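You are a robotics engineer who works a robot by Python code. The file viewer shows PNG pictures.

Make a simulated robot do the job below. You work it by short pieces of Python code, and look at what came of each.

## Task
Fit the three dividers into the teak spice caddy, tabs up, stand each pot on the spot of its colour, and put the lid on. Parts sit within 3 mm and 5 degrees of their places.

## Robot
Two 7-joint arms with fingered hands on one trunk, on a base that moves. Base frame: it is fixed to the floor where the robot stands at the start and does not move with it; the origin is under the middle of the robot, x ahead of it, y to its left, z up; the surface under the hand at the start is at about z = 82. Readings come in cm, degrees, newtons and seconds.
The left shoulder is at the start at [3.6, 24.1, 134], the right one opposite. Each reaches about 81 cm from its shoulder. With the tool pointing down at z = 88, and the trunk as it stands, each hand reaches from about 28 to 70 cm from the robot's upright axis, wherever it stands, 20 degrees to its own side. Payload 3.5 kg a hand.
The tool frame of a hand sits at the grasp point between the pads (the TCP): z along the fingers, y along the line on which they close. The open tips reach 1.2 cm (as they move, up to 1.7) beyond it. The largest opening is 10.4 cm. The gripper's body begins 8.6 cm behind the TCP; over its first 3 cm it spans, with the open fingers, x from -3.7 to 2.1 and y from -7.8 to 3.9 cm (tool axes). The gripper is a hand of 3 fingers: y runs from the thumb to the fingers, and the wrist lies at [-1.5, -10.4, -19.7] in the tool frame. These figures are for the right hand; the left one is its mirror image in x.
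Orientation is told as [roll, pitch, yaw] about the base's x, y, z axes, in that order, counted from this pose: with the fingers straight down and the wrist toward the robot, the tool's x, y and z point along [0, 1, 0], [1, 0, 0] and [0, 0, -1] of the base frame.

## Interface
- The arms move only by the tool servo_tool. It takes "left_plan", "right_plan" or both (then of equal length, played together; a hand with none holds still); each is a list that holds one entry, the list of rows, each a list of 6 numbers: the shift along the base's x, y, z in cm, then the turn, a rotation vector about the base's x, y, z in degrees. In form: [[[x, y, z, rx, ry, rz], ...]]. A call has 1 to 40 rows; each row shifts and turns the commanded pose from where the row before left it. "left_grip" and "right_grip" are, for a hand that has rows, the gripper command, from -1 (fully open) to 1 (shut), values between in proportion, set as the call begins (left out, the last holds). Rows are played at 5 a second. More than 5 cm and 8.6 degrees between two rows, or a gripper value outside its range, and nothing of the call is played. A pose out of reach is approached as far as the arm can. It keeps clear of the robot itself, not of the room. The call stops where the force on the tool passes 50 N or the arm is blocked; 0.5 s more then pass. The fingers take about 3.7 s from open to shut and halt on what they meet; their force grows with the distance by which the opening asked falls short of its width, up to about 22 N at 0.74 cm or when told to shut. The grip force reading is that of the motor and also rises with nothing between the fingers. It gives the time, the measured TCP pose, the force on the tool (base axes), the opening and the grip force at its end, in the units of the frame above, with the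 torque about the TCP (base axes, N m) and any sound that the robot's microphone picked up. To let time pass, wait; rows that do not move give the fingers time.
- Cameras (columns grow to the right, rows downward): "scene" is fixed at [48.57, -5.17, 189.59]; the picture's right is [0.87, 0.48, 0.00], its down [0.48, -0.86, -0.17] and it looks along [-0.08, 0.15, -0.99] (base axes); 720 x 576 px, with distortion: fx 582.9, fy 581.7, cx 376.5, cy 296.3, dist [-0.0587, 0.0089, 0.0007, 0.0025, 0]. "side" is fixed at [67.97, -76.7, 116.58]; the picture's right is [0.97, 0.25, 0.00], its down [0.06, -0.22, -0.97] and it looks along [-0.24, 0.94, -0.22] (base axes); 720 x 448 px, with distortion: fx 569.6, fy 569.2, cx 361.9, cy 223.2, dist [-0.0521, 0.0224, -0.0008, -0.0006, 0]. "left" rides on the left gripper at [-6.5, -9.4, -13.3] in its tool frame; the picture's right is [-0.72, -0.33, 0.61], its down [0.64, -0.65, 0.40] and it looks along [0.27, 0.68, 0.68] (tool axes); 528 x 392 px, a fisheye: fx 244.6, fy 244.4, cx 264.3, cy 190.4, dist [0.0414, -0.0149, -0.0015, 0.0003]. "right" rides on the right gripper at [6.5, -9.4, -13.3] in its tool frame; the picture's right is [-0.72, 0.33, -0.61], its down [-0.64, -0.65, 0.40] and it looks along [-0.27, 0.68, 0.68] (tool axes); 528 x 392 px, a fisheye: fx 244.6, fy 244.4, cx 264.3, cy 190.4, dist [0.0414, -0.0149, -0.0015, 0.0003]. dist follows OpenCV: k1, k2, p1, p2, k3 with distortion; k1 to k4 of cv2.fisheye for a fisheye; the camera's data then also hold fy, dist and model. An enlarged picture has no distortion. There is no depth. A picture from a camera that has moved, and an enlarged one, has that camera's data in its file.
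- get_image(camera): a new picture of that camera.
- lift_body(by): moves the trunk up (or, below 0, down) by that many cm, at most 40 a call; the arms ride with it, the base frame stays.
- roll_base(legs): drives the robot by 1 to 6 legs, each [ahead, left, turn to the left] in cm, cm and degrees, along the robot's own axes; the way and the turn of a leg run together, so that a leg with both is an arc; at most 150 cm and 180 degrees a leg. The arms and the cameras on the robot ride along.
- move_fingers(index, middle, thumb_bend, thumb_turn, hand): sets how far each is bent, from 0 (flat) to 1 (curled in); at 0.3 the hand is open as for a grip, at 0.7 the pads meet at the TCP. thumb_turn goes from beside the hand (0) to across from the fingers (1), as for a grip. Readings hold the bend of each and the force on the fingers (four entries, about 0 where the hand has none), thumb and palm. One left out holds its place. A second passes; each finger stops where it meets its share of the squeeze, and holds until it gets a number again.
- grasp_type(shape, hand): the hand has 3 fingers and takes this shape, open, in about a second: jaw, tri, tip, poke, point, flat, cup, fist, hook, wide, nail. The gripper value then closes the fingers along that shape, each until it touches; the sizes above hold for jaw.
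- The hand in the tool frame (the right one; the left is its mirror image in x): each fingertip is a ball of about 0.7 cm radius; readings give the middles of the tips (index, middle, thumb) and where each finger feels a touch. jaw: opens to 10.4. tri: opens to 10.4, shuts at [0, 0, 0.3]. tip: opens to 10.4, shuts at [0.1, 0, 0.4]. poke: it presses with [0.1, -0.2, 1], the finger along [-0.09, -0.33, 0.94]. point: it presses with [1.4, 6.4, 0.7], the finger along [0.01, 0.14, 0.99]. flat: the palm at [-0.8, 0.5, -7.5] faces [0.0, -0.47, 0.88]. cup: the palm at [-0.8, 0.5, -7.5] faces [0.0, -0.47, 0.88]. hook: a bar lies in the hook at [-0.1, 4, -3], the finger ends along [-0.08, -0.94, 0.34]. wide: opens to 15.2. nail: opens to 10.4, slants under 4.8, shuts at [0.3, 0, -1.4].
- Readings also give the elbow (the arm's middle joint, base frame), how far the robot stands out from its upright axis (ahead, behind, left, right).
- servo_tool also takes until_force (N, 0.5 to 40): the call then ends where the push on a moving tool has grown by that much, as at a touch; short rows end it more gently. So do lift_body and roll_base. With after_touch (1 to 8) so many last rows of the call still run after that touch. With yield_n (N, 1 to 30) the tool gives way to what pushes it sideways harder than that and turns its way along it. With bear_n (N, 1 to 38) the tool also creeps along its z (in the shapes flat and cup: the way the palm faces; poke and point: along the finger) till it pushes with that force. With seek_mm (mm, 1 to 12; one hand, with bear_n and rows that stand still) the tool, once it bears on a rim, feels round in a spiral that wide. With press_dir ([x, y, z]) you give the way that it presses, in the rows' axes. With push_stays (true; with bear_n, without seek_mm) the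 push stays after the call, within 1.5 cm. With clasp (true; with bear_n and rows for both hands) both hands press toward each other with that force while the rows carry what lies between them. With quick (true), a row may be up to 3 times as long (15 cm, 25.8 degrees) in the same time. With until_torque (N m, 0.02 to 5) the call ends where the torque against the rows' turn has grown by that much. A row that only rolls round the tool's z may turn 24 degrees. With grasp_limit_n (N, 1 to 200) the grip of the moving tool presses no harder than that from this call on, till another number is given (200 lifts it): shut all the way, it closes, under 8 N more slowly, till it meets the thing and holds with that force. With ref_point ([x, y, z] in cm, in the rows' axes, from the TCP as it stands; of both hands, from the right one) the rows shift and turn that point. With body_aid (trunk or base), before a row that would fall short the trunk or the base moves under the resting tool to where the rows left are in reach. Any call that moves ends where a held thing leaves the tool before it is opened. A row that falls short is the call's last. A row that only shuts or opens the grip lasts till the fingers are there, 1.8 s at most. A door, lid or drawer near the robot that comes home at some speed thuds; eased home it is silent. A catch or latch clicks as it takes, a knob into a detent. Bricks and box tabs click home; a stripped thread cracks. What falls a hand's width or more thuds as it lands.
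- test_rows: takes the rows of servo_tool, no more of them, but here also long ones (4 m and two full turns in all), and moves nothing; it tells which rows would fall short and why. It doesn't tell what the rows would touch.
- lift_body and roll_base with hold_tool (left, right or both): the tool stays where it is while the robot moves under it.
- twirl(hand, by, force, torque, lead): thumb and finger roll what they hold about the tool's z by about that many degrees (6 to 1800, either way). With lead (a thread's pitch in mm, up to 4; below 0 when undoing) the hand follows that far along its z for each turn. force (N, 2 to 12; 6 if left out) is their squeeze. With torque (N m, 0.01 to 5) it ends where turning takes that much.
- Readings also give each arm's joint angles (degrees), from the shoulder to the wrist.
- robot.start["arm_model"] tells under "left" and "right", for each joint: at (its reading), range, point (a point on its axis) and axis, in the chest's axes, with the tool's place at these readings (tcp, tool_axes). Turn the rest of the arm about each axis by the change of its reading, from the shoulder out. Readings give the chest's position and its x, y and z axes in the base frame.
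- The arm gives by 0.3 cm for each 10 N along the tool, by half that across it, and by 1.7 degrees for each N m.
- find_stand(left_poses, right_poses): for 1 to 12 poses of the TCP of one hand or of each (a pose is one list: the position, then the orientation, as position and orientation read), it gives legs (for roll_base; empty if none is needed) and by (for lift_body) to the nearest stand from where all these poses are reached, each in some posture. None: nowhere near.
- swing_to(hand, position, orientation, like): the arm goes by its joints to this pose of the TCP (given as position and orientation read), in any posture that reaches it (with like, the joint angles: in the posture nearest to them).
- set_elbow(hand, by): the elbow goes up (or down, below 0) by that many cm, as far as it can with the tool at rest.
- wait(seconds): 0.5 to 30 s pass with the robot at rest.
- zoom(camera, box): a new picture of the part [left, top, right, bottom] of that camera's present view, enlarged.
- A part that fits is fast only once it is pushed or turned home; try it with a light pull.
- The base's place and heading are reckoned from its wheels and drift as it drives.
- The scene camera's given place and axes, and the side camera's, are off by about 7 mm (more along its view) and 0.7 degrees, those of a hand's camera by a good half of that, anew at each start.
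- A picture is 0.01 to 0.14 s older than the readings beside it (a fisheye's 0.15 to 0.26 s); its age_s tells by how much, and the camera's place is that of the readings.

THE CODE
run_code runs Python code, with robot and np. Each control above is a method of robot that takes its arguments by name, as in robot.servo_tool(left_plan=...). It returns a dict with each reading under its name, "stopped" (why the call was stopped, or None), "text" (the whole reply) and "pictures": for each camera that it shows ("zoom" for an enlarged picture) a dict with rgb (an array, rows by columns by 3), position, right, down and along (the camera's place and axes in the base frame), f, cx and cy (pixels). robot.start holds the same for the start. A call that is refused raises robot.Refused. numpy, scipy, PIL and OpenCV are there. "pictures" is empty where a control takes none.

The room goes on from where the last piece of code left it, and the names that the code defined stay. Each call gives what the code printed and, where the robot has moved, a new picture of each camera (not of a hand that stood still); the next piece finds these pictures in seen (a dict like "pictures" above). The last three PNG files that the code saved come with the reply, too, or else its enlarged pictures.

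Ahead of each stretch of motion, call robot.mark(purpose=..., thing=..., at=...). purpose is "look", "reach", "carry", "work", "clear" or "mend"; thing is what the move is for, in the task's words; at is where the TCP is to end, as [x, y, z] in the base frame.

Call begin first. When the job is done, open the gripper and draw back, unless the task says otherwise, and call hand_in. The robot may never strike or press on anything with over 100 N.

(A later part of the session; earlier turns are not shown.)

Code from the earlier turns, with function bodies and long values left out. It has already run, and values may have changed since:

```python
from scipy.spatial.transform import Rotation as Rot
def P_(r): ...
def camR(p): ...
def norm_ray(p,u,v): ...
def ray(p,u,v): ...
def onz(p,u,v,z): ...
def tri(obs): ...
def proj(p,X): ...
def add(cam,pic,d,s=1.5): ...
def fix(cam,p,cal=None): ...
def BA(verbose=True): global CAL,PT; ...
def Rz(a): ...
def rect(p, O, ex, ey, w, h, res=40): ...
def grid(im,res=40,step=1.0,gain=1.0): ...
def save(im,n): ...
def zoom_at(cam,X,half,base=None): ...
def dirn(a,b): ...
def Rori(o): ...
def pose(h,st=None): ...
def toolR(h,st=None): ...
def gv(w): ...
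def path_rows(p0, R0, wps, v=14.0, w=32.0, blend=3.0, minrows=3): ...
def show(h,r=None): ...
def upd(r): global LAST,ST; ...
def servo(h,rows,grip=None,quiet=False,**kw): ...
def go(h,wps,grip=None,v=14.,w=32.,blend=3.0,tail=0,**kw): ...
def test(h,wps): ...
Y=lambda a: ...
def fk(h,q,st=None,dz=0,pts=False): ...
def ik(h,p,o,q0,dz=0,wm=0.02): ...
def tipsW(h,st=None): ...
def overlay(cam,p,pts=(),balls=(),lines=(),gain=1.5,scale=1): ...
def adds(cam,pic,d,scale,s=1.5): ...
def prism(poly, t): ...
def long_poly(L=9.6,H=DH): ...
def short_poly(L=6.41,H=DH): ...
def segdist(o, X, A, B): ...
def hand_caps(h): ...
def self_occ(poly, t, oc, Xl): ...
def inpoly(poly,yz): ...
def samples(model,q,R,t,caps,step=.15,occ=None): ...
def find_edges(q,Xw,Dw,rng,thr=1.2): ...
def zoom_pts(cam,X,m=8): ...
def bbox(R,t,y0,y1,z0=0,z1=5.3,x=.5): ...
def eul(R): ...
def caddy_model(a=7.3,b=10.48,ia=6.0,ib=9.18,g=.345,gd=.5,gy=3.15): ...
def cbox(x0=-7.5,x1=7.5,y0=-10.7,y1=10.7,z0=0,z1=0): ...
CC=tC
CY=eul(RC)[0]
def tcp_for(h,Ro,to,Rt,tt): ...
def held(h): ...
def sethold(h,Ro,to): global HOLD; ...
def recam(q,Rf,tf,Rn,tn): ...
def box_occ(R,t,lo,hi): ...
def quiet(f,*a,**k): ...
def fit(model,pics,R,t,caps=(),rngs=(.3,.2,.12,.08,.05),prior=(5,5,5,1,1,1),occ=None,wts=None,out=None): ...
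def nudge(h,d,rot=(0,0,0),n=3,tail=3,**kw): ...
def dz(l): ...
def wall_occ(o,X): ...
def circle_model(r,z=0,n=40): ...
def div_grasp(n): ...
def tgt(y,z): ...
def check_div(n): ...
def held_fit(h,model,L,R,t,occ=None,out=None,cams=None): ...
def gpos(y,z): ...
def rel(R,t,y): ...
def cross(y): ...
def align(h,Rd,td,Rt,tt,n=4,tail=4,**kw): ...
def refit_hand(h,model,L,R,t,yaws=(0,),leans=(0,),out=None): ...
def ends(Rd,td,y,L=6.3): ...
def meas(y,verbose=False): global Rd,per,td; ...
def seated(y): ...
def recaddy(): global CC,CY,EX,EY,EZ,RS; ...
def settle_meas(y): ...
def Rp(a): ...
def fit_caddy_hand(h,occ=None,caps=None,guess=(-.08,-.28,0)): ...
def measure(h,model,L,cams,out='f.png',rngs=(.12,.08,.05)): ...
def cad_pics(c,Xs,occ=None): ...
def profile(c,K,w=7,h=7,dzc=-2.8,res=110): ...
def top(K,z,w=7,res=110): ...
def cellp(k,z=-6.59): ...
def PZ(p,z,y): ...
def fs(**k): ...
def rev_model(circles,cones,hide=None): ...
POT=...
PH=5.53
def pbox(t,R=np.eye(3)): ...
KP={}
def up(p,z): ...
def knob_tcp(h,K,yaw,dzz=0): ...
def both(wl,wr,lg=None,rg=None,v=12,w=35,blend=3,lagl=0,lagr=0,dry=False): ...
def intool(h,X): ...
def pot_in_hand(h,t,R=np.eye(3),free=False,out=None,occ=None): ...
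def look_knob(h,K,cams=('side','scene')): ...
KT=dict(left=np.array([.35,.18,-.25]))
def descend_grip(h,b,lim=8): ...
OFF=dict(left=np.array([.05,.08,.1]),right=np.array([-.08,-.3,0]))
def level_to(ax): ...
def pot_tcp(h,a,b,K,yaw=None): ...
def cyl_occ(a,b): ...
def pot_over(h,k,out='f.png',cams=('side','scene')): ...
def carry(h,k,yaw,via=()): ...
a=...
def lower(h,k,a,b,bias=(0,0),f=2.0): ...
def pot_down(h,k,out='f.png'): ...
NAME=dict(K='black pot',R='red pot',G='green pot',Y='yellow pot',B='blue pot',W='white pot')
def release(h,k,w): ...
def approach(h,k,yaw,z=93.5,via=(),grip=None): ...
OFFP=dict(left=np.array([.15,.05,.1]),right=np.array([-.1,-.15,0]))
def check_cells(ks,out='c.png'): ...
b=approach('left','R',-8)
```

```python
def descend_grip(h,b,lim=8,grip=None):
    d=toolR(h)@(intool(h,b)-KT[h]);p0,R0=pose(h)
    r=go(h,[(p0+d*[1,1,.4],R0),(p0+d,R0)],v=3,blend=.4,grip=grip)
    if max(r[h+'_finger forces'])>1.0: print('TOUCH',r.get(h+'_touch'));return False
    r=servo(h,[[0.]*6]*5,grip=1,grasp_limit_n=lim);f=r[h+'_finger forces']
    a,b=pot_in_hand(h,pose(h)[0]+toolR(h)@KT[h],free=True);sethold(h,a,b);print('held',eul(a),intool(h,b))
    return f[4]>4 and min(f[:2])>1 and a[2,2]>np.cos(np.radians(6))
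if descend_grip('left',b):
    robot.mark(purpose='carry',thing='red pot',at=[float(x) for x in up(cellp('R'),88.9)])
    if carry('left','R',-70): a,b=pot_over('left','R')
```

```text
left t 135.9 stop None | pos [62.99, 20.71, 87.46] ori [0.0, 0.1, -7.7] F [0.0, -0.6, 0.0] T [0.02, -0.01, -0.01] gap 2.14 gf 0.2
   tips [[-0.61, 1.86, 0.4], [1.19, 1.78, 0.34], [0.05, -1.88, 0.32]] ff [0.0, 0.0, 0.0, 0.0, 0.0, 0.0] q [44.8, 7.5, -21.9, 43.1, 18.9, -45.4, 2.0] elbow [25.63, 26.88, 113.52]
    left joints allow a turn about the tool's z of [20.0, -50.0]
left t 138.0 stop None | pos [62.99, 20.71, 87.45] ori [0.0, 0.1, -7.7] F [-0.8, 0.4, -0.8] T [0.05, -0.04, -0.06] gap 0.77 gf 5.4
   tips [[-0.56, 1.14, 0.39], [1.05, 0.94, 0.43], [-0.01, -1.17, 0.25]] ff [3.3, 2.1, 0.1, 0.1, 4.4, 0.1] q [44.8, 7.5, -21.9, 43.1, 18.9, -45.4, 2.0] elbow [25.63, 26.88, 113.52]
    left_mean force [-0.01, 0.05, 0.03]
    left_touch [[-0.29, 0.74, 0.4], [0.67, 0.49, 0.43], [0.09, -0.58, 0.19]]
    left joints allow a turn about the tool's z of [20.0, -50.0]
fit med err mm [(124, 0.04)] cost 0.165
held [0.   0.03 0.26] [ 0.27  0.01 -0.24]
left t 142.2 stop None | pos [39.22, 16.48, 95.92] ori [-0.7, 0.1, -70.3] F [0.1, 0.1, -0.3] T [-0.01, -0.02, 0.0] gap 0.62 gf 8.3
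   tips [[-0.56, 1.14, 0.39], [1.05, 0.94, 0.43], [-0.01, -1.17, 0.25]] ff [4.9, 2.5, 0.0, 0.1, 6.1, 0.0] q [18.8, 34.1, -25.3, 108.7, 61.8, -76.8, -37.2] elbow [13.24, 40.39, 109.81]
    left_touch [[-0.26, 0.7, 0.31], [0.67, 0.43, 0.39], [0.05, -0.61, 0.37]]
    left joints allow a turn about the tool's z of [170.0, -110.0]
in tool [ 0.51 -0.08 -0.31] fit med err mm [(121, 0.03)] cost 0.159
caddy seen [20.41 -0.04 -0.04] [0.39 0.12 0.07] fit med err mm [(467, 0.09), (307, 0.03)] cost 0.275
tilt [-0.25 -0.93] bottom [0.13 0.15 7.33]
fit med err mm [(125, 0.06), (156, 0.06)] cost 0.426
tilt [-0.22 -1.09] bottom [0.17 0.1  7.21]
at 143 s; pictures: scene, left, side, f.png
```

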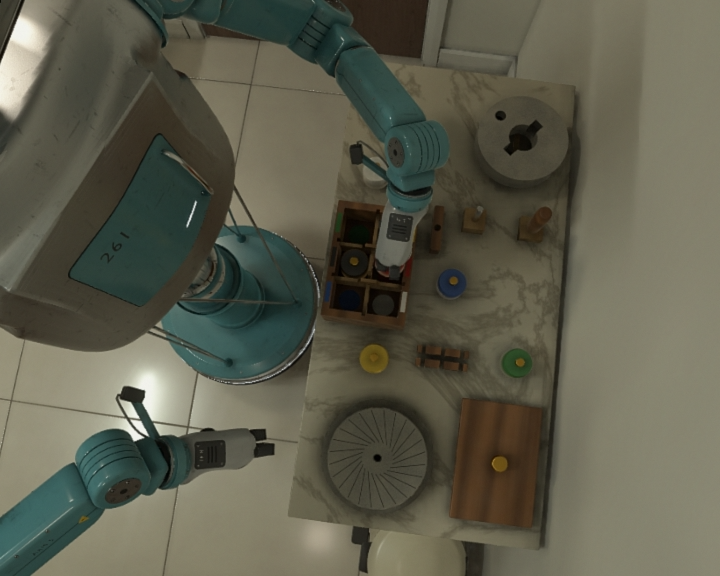

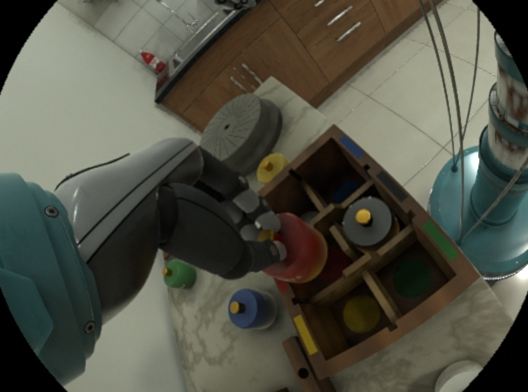

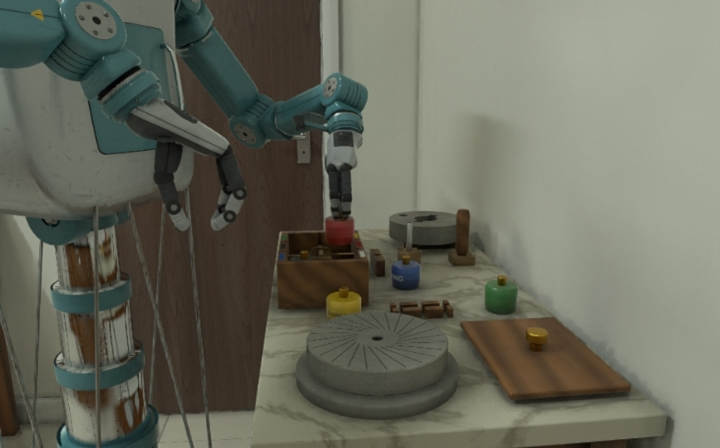

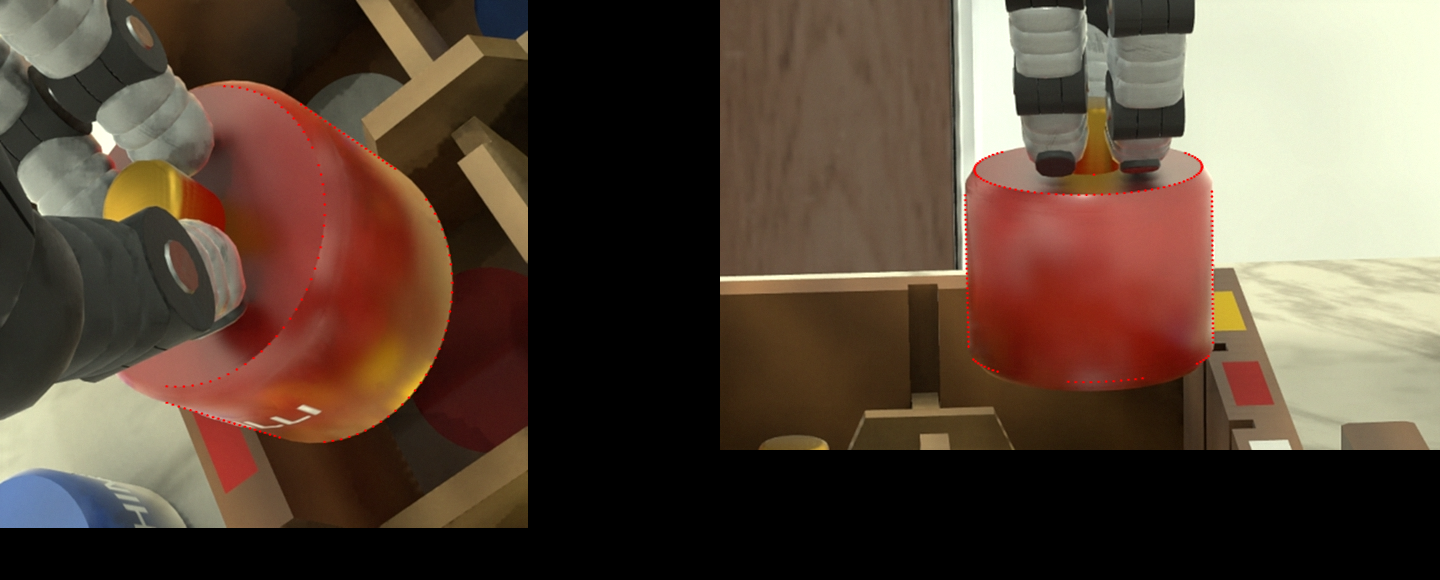

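```python
def lower_ok(h,k,a,b,**kw):
    z=(b-a[:,2]*PH-cellp(k))[2];z0=pose(h)[0][2]
    r=lower(h,k,a,b,**kw);return abs(z0-pose(h)[0][2]-z)<.33
if lower_ok('left','R',a,b,bias=(0,0.02)):
    r=release('left','R',2.2)
    b=approach('left','Y',-72)
    check_cells('KR')
```

```text
left t 148.3 stop stopped in row 26 (left hand): the force on the tool changed by as much as was asked; the commanded pose now lies on the row's line, as far along as the tool got | pos [39.07, 16.43, 88.7] ori [-0.4, -0.7, -70.3] F [-0.4, 0.1, -0.1] T [0.01, -0.01, 0.0] gap 0.68 gf 7.1
   tips [[-0.79, 1.13, 0.42], [1.12, 0.86, 0.34], [0.02, -1.05, 0.3]] ff [4.5, 2.4, 0.0, 0.0, 6.6, 0.0] q [14.0, 30.8, -26.4, 98.4, 59.8, -67.8, -47.5] elbow [11.35, 38.21, 108.71]
    left_touch [[-0.28, 0.76, 0.31], [0.67, 0.67, 0.41], [0.05, -0.6, 0.2]]
    left joints allow a turn about the tool's z of [160.0, -80.0]
    stopped in row 26 (left hand) the force on the tool changed by as much as was asked; the commanded pose now lies on the row's line, as far along as the tool got
went down 7.25 of 7.21
left t 149.6 stop None | pos [39.06, 16.43, 88.7] ori [-0.4, -0.7, -70.3] F [0.1, 0.3, 0.6] T [0.0, -0.02, 0.02] gap 2.15 gf 0.1
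   tips [[-0.66, 1.81, 0.35], [1.23, 1.77, 0.42], [0.08, -1.89, 0.26]] ff [0.0, 0.0, 0.1, 0.0, 0.1, 0.1] q [14.0, 30.8, -26.5, 98.4, 59.8, -67.8, -47.5] elbow [11.35, 38.21, 108.71]
    left_mean force [-0.22, -0.25, 0.52]
    left joints allow a turn about the tool's z of [160.0, -80.0]
left t 152.5 stop None | pos [44.58, 1.09, 89.14] ori [-0.2, -0.4, -71.8] F [0.1, 0.0, -0.2] T [0.0, -0.02, 0.02] gap 2.26 gf 0.0
   tips [[-0.66, 1.81, 0.35], [1.15, 1.74, 0.39], [0.08, -1.89, 0.26]] ff [0.0, 0.1, 0.0, 0.1, 0.1, 0.0] q [31.6, 11.0, -42.3, 79.5, 48.9, -64.4, -37.7] elbow [19.93, 27.94, 108.68]
    left joints allow a turn about the tool's z of [60.0, -60.0]
fit med err mm [(153, 0.04)] cost 0.141
[0.23 0.14 0.19] tool [ 0.36 -0.06  1.37]
K [0.16 0.15 0.  ] fit med err mm [(84, 0.25), (81, 0.22)] cost 1.376
R [0.02 0.17 0.  ] fit med err mm [(49, 0.27), (47, 0.26)] cost 1.376
at 153 s; pictures: scene, left, side, f.png, c.png
```

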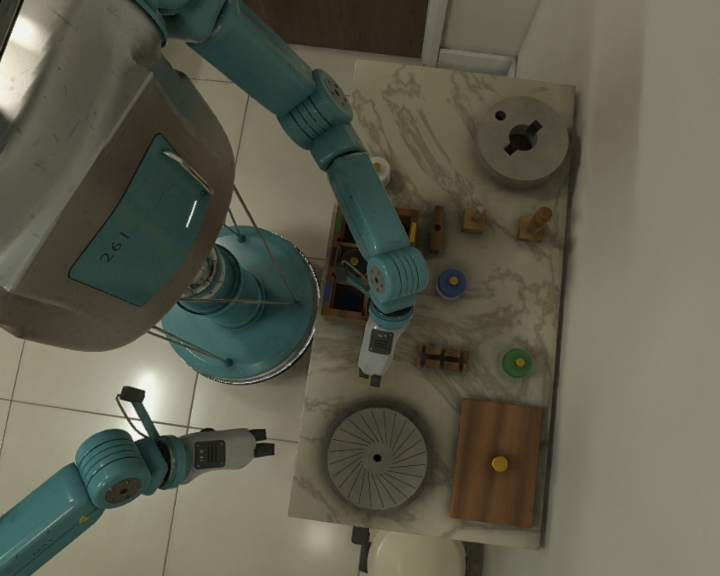

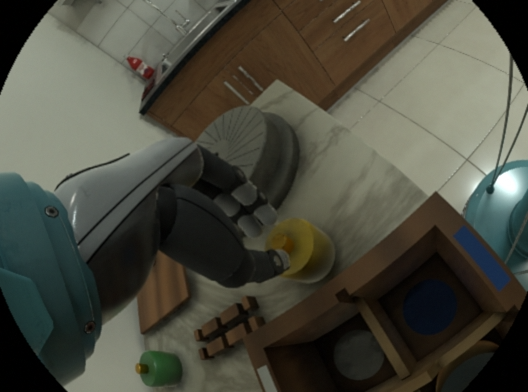

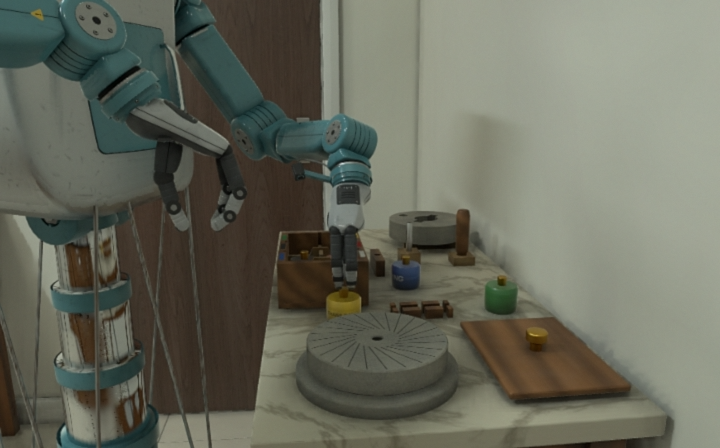

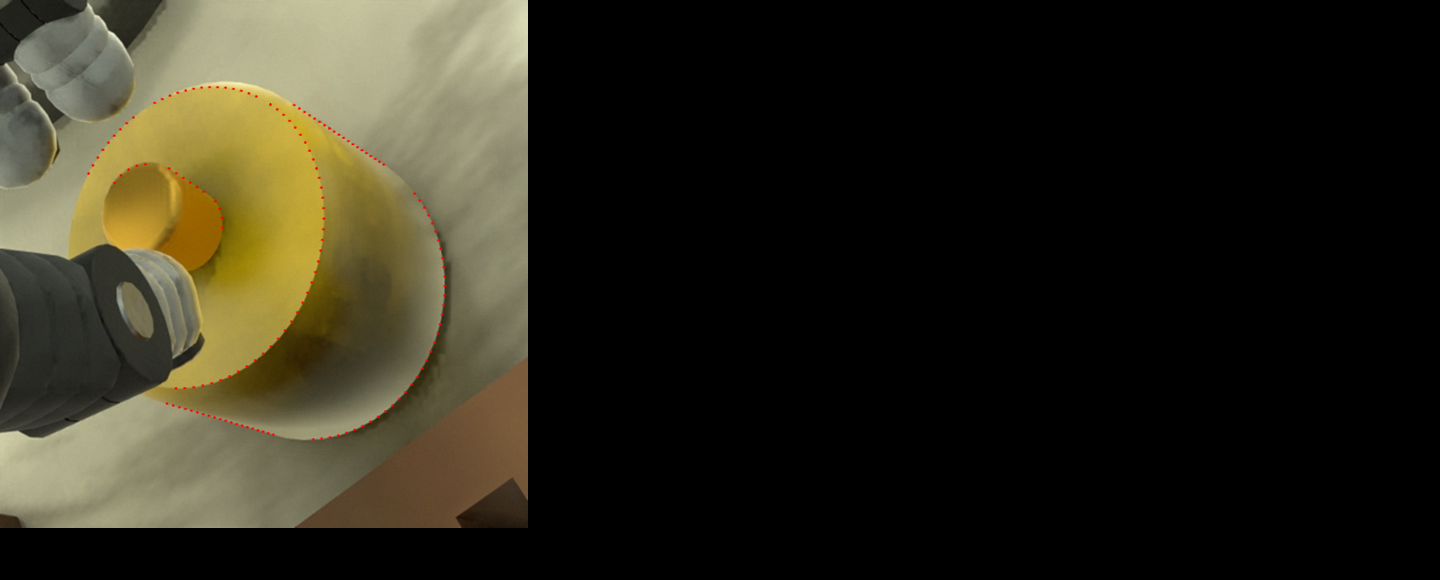

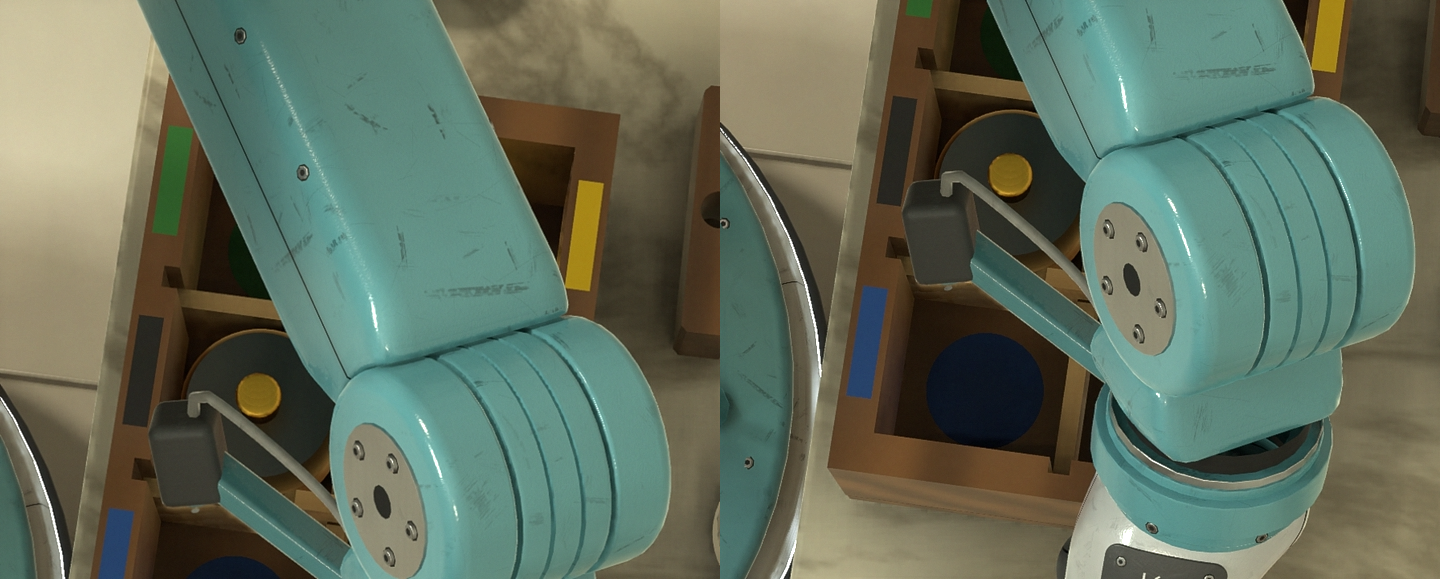

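```python
if descend_grip('left',b):
    robot.mark(purpose='carry',thing='yellow pot',at=[float(x) for x in up(cellp('Y'),88.9)])
    if carry('left','Y',-119): a,b=pot_over('left','Y');check_cells('KR')
```

```text
left t 154.3 stop None | pos [44.48, 1.2, 87.6] ori [-0.2, -0.5, -71.8] F [0.8, 0.1, 0.3] T [0.02, 0.0, 0.0] gap 2.26 gf 0.1
   tips [[-0.66, 1.81, 0.35], [1.15, 1.74, 0.39], [0.08, -1.89, 0.26]] ff [0.1, 0.0, 0.0, 0.0, 0.0, 0.0] q [31.0, 10.5, -42.5, 76.8, 49.2, -62.2, -39.8] elbow [20.1, 27.89, 108.5]
    left joints allow a turn about the tool's z of [60.0, -60.0]
left t 156.3 stop None | pos [44.48, 1.24, 87.49] ori [-0.2, -0.3, -71.7] F [-1.0, -0.4, 0.8] T [-0.03, 0.03, 0.01] gap 0.94 gf 5.7
   tips [[-0.63, 1.07, 0.42], [1.13, 0.82, 0.39], [0.0, -1.3, 0.17]] ff [3.8, 1.0, 0.0, 0.0, 4.0, 0.0] q [30.9, 10.6, -42.5, 76.9, 49.2, -62.1, -39.9] elbow [19.67, 27.51, 109.03]
    left_mean force [-0.04, 0.01, 0.22]
    left_touch [[-0.3, 0.54, 0.39], [0.69, 0.52, 0.23], [0.09, -0.75, 0.24]]
    left joints allow a turn about the tool's z of [60.0, -60.0]
fit med err mm [(112, 0.03)] cost 0.188
held [ 0.   -0.05 -0.12] [ 0.37 -0.26 -0.13]
at 156 s; pictures: scene, left, side, 1068_zoom.png
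```

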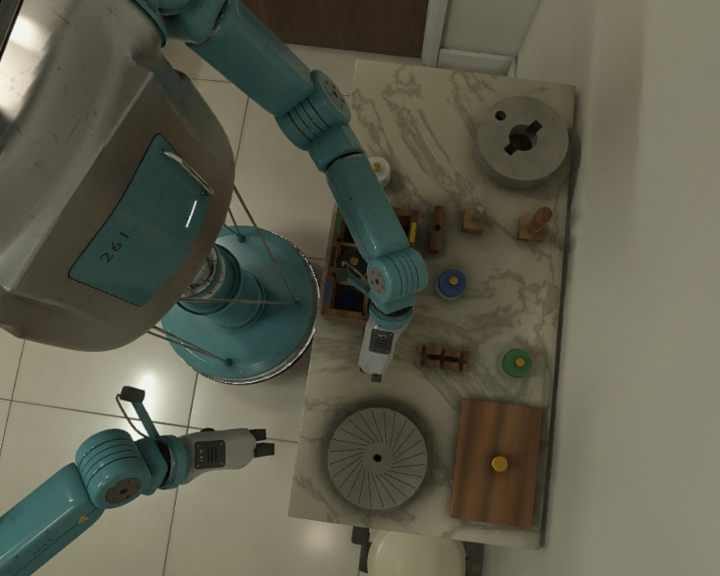

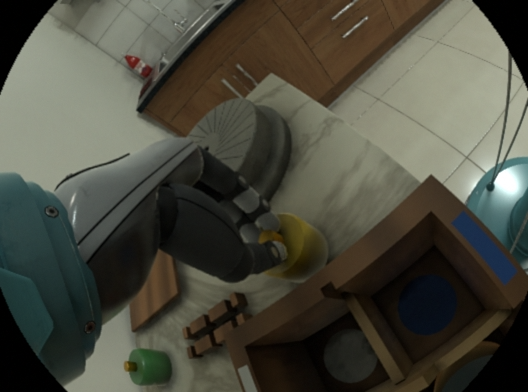

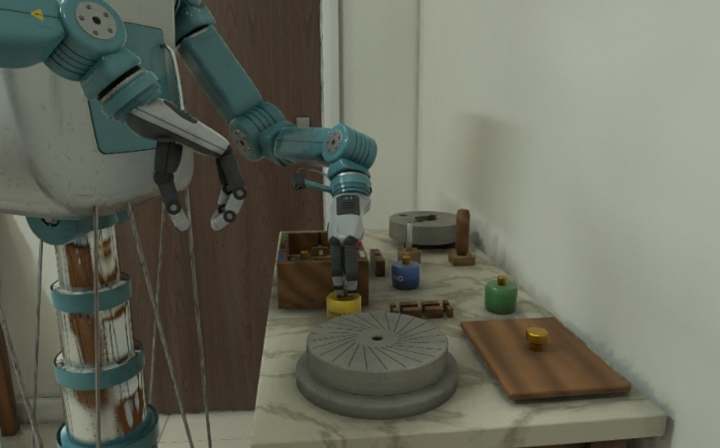

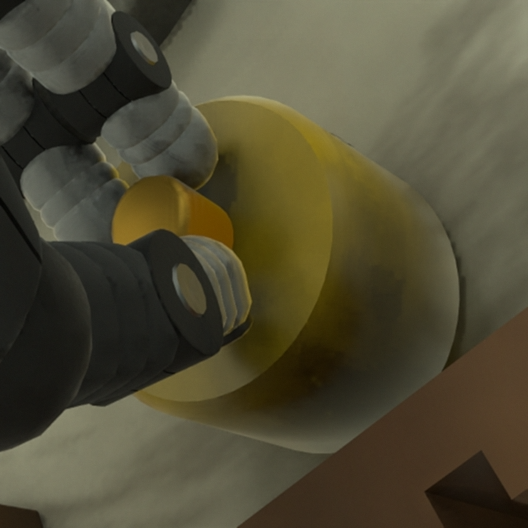

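```python
def grip_ok(h):
    r=upd(robot.wait(seconds=.5));f=r[h+'_finger forces'];print(f,r[h+'_finger_force'],r[h+'_fingertips'])
    a,b=pot_in_hand(h,pose(h)[0]+toolR(h)@KT[h],free=True);sethold(h,a,b);print('held',eul(a),intool(h,b))
    return f[4]>5 and min(f[:2])>1 and a[2,2]>np.cos(np.radians(6))
def descend_grip(h,b,lim=8,grip=None):
    d=toolR(h)@(intool(h,b)-KT[h]);p0,R0=pose(h)
    r=go(h,[(p0+d*[1,1,.4],R0),(p0+d,R0)],v=3,blend=.4,grip=grip)
    if max(r[h+'_finger forces'])>1.0: print('TOUCH',r.get(h+'_touch'));return False
    r=servo(h,[[0.]*6]*2,grip=1,grasp_limit_n=lim,quiet=True)
    return grip_ok(h)
if grip_ok('left'):
    robot.mark(purpose='carry',thing='yellow pot',at=[float(x) for x in up(cellp('Y'),88.9)])
    if carry('left','Y',-119): a,b=pot_over('left','Y');check_cells('KR')
```

```text
[3.8, 1.1, 0.0, 0.0, 4.0, 0.2] 5.2 [[-0.63, 1.07, 0.42], [1.13, 0.82, 0.39], [0.0, -1.3, 0.17]]
fit med err mm [(114, 0.03)] cost 0.213
held [ 0.   -0.02 -0.07] [ 0.38 -0.27 -0.12]
at 157 s; pictures: scene, side, 1072_zoom.png
```

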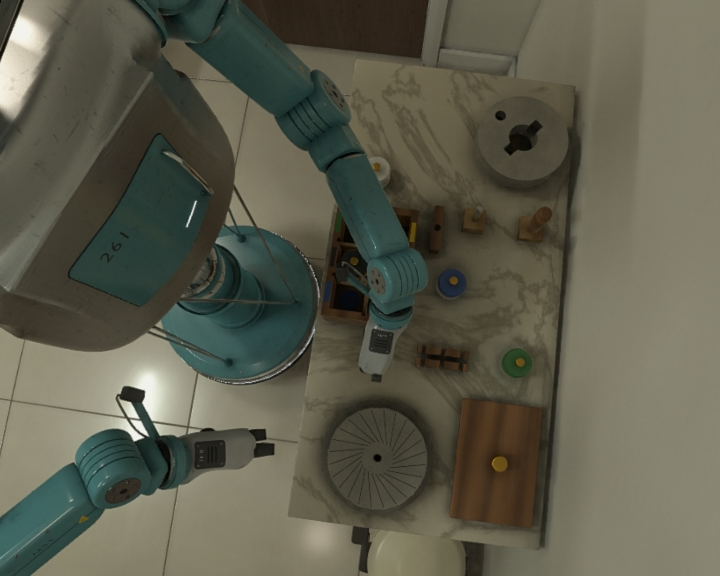

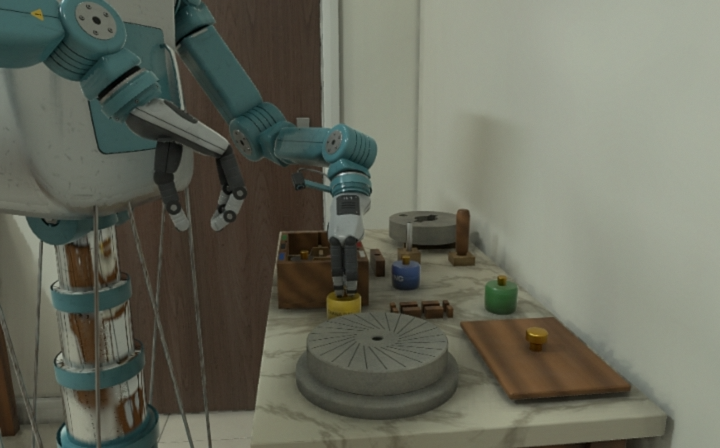

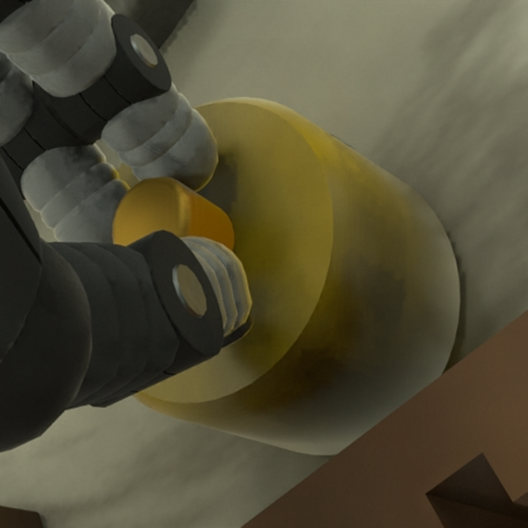

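```python
robot.mark(purpose='carry',thing='yellow pot',at=[float(x) for x in up(cellp('Y'),88.9)])
def lift_check(h):
    r=servo(h,dz([.1,.3,.5,.6]));f=r[h+'_finger forces']
    a,b=pot_in_hand(h,held(h)[1],free=True);sethold(h,a,b);print('held',eul(a),intool(h,b))
    return f[4]>3.5 and min(f[:2])>1 and a[2,2]>np.cos(np.radians(7)) and intool(h,b)[2]<KT[h][2]+.25
if lift_check('left'):
    if carry('left','Y',-119): a,b=pot_over('left','Y');check_cells('KR')
```

```text
left t 158.1 stop None | pos [44.51, 1.2, 89.05] ori [-0.2, -0.3, -71.7] F [-1.3, -0.6, -0.6] T [0.0, -0.01, -0.02] gap 0.84 gf 8.0
   tips [[-0.63, 1.07, 0.42], [1.13, 0.82, 0.39], [-0.02, -1.18, 0.18]] ff [4.2, 1.5, 0.0, 0.1, 5.4, 0.0] q [31.4, 11.2, -42.3, 79.7, 48.9, -64.3, -37.8] elbow [20.03, 28.2, 108.93]
    left_touch [[-0.36, 0.69, 0.44], [0.69, 0.56, 0.25], [0.09, -0.56, 0.14]]
    left joints allow a turn about the tool's z of [60.0, -60.0]
fit med err mm [(130, 0.03)] cost 0.192
held [0.01 0.67 1.68] [ 0.36 -0.12  0.09]
at 158 s; pictures: scene, left, side, 1076_zoom.png
```

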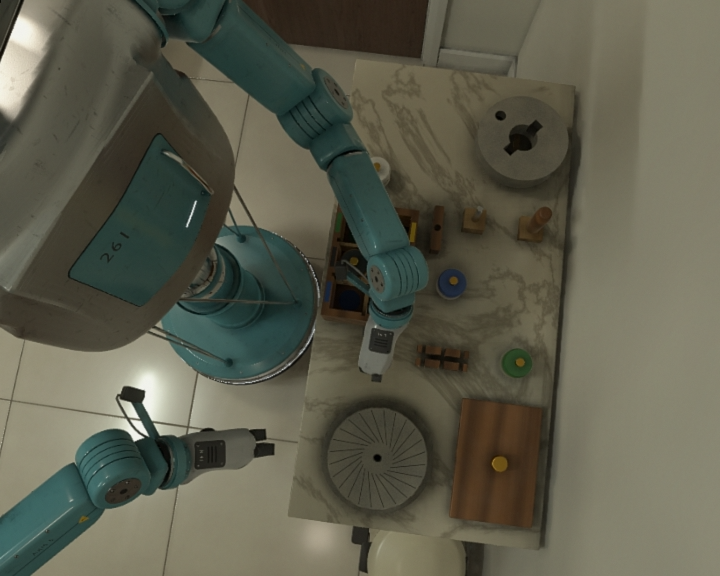

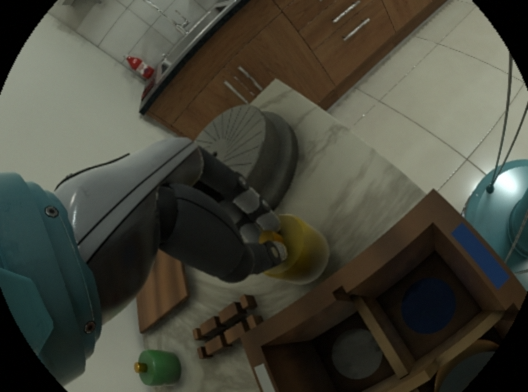

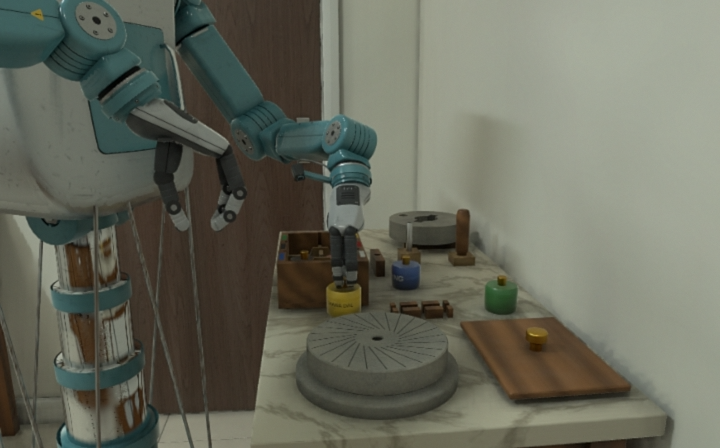

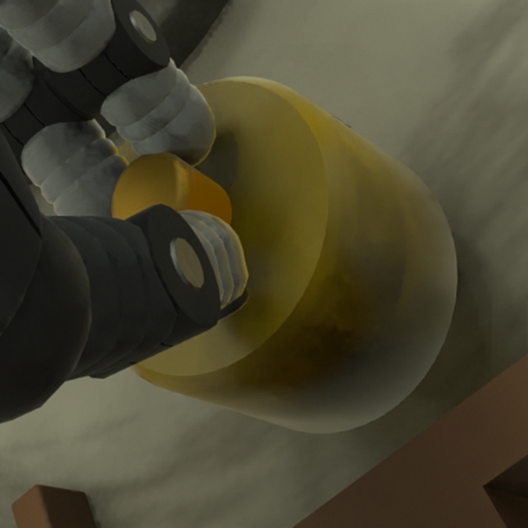

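```python
sethold('left',held('left')[0],pose('left')[0]+toolR('left')@np.array([.37,-.18,-.08]))
if carry('left','Y',-119): a,b=pot_over('left','Y');check_cells('KR')
```

```text
left t 162.2 stop None | pos [37.03, 22.63, 95.97] ori [-0.4, -2.0, -119.4] F [-0.4, 0.3, -1.3] T [0.01, 0.02, 0.02] gap 0.75 gf 8.3
   tips [[-0.68, 1.01, 0.4], [1.13, 0.82, 0.39], [-0.15, -1.24, 0.16]] ff [5.7, 2.4, 0.1, 0.0, 6.7, 0.0] q [32.9, 39.2, -34.4, 90.0, 87.0, -97.1, -88.5] elbow [18.12, 41.87, 114.28]
    left_touch [[-0.35, 0.72, 0.5], [0.63, 0.54, 0.35], [-0.01, -0.58, 0.2]]
    left joints allow a turn about the tool's z of [120.0, -190.0]
in tool [ 0.51 -0.18 -0.28] fit med err mm [(125, 0.02)] cost 0.043
caddy seen [20.41  0.05  0.04] [ 0.53 -0.16  0.19] fit med err mm [(434, 0.02), (113, 0.01)] cost 0.063
tilt [ 0.07 -0.12] bottom [0.09 0.25 7.21]
fit med err mm [(130, 0.05), (169, 0.13), (62, 0.08)] cost 0.47
tilt [-0.02 -0.25] bottom [0.08 0.22 7.13]
K [ 0.14 -0.    0.  ] fit med err mm [(116, 0.11), (117, 0.11)] cost 0.759
R [-0.12  0.06  0.  ] fit med err mm [(117, 0.1), (117, 0.09)] cost 0.55
at 163 s; pictures: scene, left, side, f.png, c.png
```

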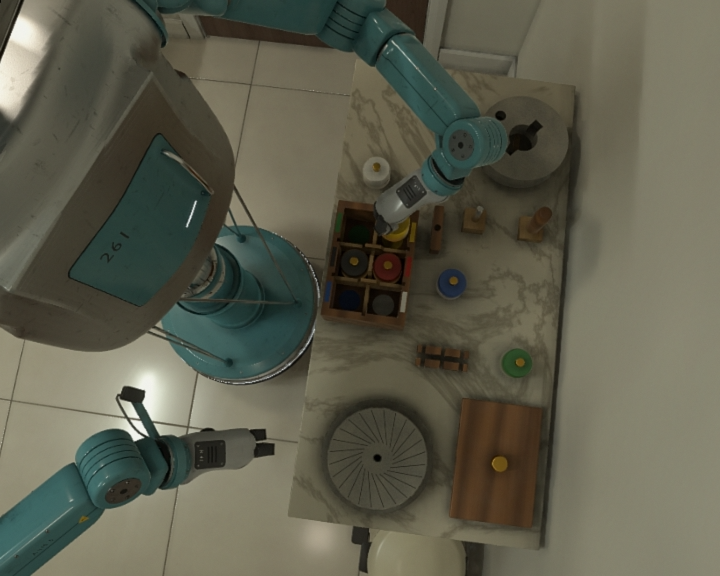

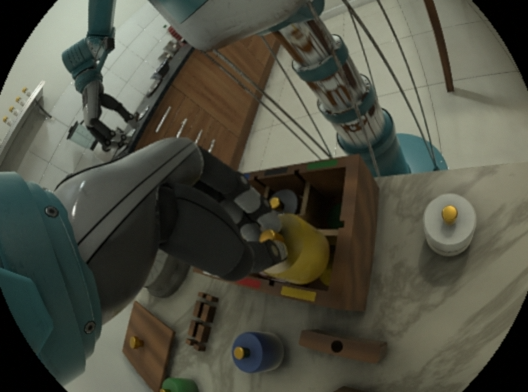

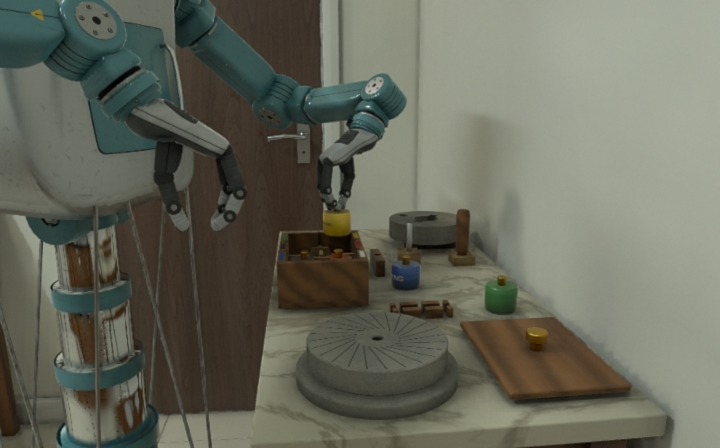

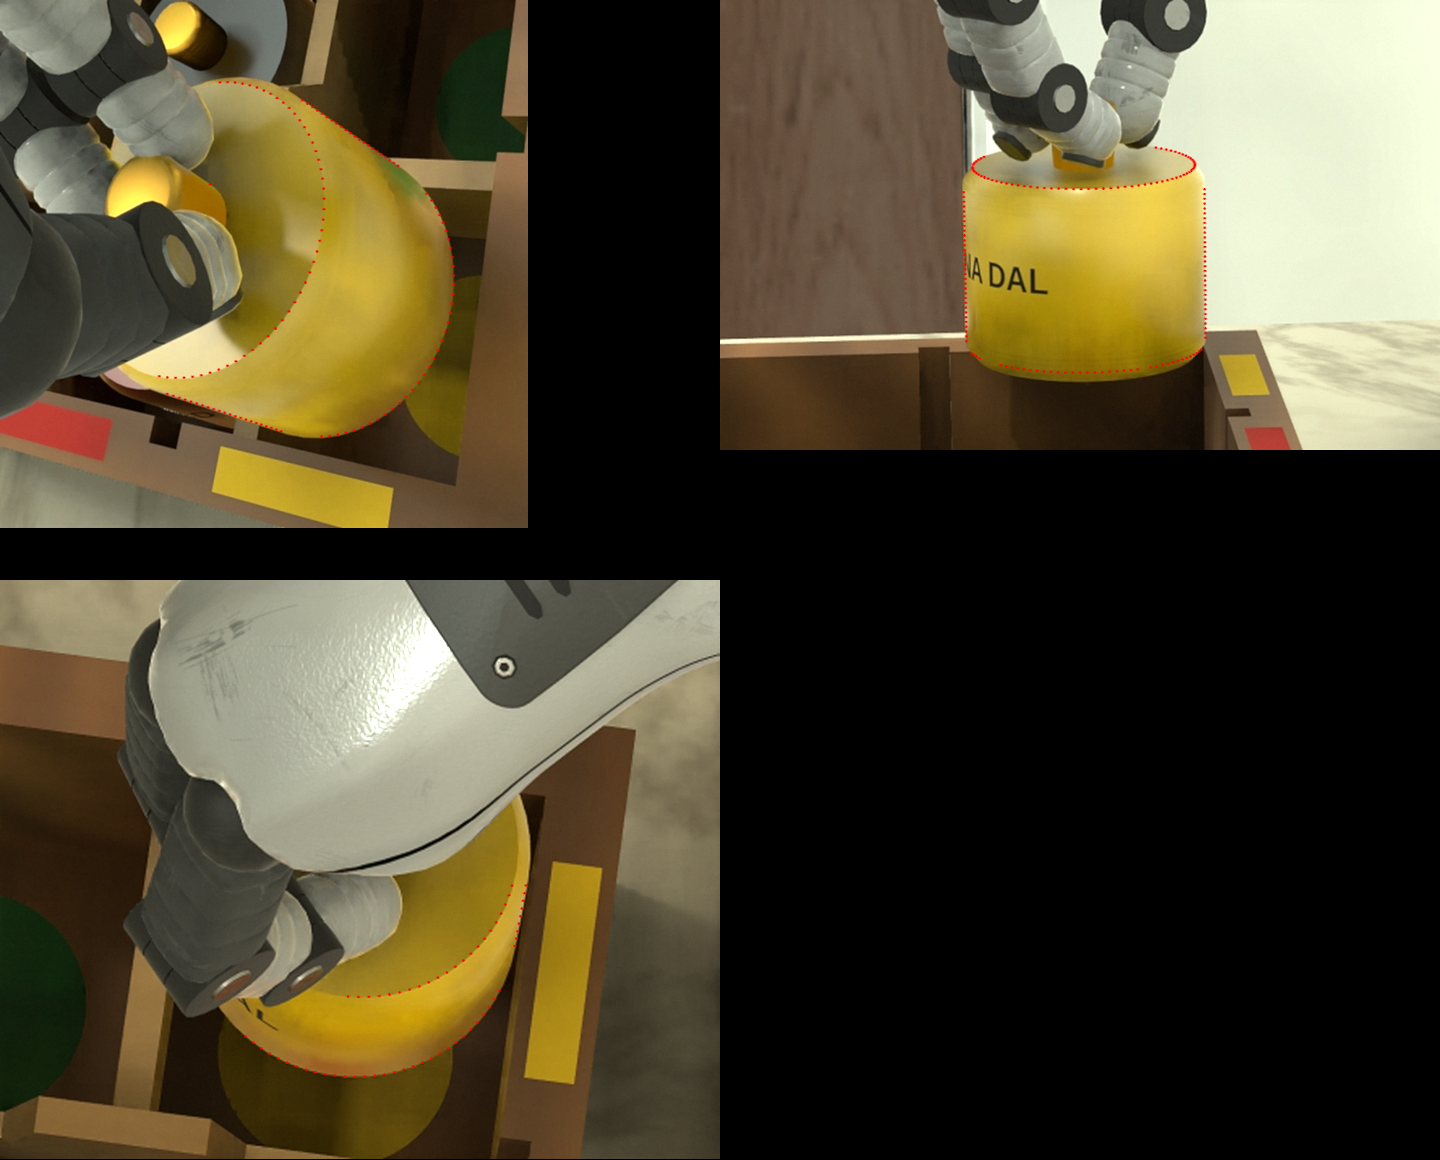

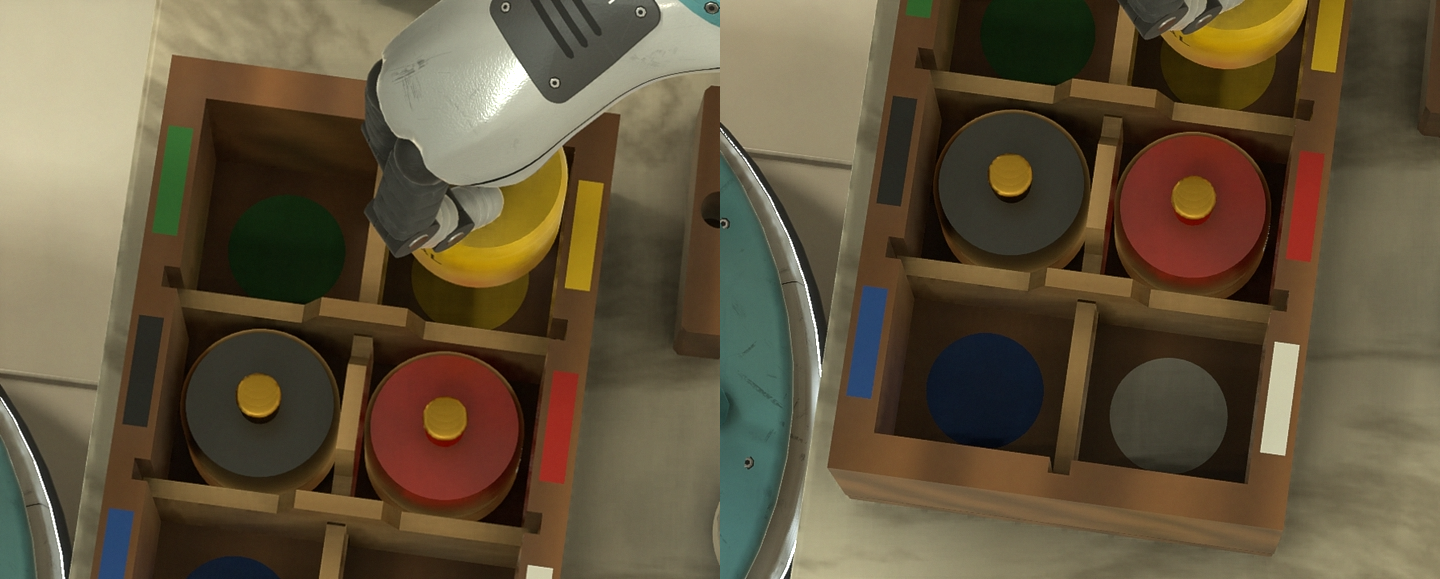

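```python
ok=lower_ok('left','Y',a,b,bias=(0,0.05));print(ok)
if ok: r=release('left','Y',1.6)
```

```text
left t 168.5 stop stopped in row 27 (left hand): the force on the tool changed by as much as was asked; the commanded pose now lies on the row's line, as far along as the tool got | pos [36.83, 22.36, 88.77] ori [0.1, -2.3, -119.4] F [0.4, 0.4, 1.3] T [0.01, 0.02, -0.02] gap 0.9 gf 8.3
   tips [[-0.68, 1.01, 0.4], [1.09, 0.95, 0.36], [-0.15, -1.24, 0.16]] ff [5.8, 2.1, 0.0, 0.1, 6.7, 0.0] q [30.0, 35.3, -37.2, 79.2, 82.5, -90.9, -98.5] elbow [17.52, 40.29, 112.48]
    left_touch [[-0.45, 0.7, 0.44], [0.6, 0.41, 0.29], [0.01, -0.61, 0.19]]
    left joints allow a turn about the tool's z of [110.0, -150.0]
    stopped in row 27 (left hand) the force on the tool changed by as much as was asked; the commanded pose now lies on the row's line, as far along as the tool got
went down 7.21 of 7.13
True
left t 169.8 stop None | pos [36.83, 22.37, 88.75] ori [0.1, -2.3, -119.4] F [0.1, 0.2, -0.5] T [0.01, 0.03, 0.0] gap 1.48 gf 0.0
   tips [[-0.61, 1.42, 0.47], [1.13, 1.47, 0.42], [-0.04, -1.49, 0.25]] ff [0.0, 0.1, 0.1, 0.1, 0.1, 0.0] q [29.9, 35.3, -37.2, 79.2, 82.5, -90.9, -98.5] elbow [17.52, 40.29, 112.48]
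    left_mean force [0.2, -0.01, 0.33]
    left joints allow a turn about the tool's z of [110.0, -150.0]
at 170 s; pictures: scene, left, side
```

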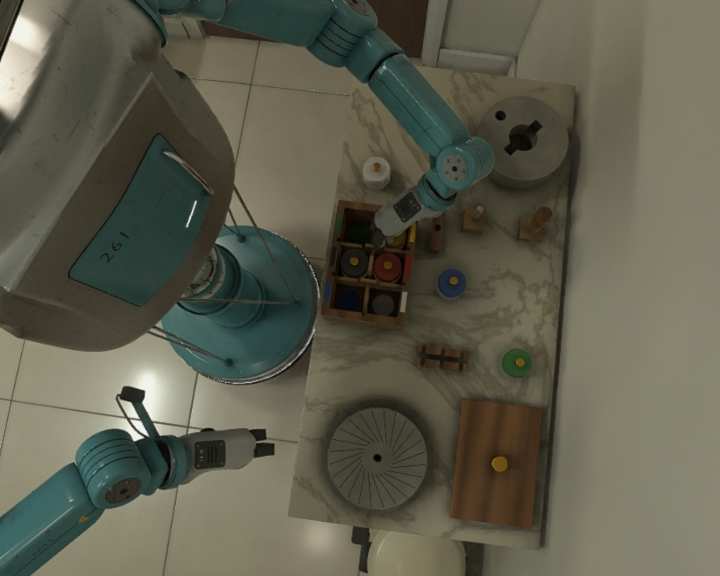

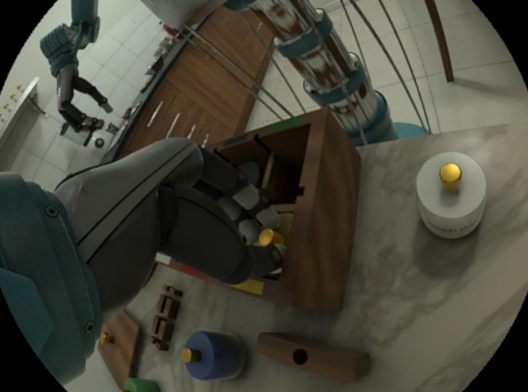

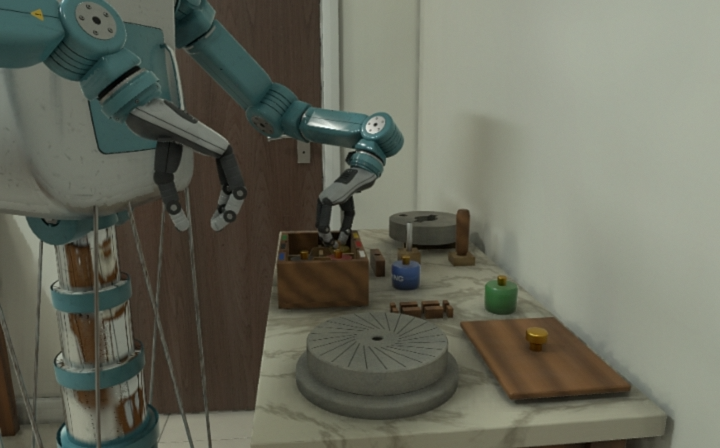

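```python
p0,R0=pose('left');g=knob_tcp('left',KP['G']+[0.05,0,.1],-15,2.3)
WP=[(up(p0,95),R0),(g+[0,0,12],Y(-15))]
rows=path_rows(p0+[0,0,2.3],R0,WP,v=13,w=36,blend=2.2)
tx=robot.test_rows(left_plan=[dz([2.3])+rows+dz([-2.6])])['text'];print(tx)
if 'every row' in tx:
    r=servo('left',dz([.15,.3,.45,.6,.8]))
    robot.mark(purpose='reach',thing='green pot',at=[float(x) for x in g-[0,0,2.4]])
    r=go('left',WP,v=13,w=36,blend=2.2,grip=gv(2.3))
    r=upd(robot.lift_body(by=-12));show('left');print(r['chest position'],r['chest axes'],r['right_position'])
    upd(robot.wait(seconds=.5))
    a,b=pot_in_hand('left',KP['G']+OFFP['left'],out='f.png');print(b-KP['G'],'tool',intool('left',b))
    check_cells('KRY')
```

```text
every row is in reach
left fingertips at the last pose, as now bent (base frame): [[68.8, 11.3, 99.0], [69.2, 13.0, 99.0], [66.1, 12.6, 99.1]]
left t 171.2 stop None | pos [36.98, 22.44, 91.1] ori [0.3, -2.2, -119.3] F [0.0, -0.5, -0.5] T [-0.02, -0.04, 0.0] gap 1.33 gf 0.2
   tips [[-0.61, 1.42, 0.47], [1.1, 1.5, 0.35], [-0.02, -1.6, 0.29]] ff [0.0, 0.1, 0.0, 0.1, 0.0, 0.0] q [30.5, 36.8, -36.1, 83.4, 83.9, -92.8, -95.2] elbow [17.64, 40.93, 113.19]
    left joints allow a turn about the tool's z of [110.0, -160.0]
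left t 175.7 stop None | pos [67.32, 12.2, 102.01] ori [-0.3, 0.0, -15.0] F [-0.2, 0.4, 0.0] T [-0.03, 0.0, -0.01] gap 2.04 gf 0.1
   tips [[-0.51, 1.87, 0.43], [1.01, 1.92, 0.36], [0.0, -1.96, 0.41]] ff [0.0, 0.0, 0.1, 0.1, 0.0, 0.1] q [62.3, 4.1, -34.2, 43.7, 28.2, -59.8, 5.6] elbow [30.74, 24.62, 120.92]
    left joints allow a turn about the tool's z of [20.0, -50.0]
left t 177.7 stop None | pos [67.36, 12.3, 90.24] ori [-0.4, -0.2, -15.0] F [-0.7, -0.6, 0.6] T [0.02, -0.02, 0.01] gap 2.04 gf 0.0
   tips [[-0.51, 1.87, 0.43], [1.01, 1.92, 0.36], [0.0, -1.96, 0.41]] ff [0.0, 0.1, 0.1, 0.0, 0.0, 0.0] q [58.0, 3.1, -24.0, 57.6, 18.8, -67.9, 4.2] elbow [31.21, 24.78, 105.06]
[4.06, 0.06, 122.19] [[0.9934, 0.0, -0.1143], [0.0, 1.0, 0.0], [0.1143, 0.0, 0.9934]] [33.87, -19.96, 89.64]
fit med err mm [(155, 0.06)] cost 0.29
[0.06 0.08 0.22] tool [0.36 0.07 2.31]
K [ 0.14 -0.    0.  ] fit med err mm [(117, 0.14), (117, 0.13)] cost 0.834
R [-0.12  0.07  0.  ] fit med err mm [(117, 0.12), (117, 0.11)] cost 0.754
Y [-0.14  0.1   0.  ] fit med err mm [(109, 0.09), (65, 0.07)] cost 0.31
at 178 s; pictures: scene, right, left, side, f.png, c.png
```

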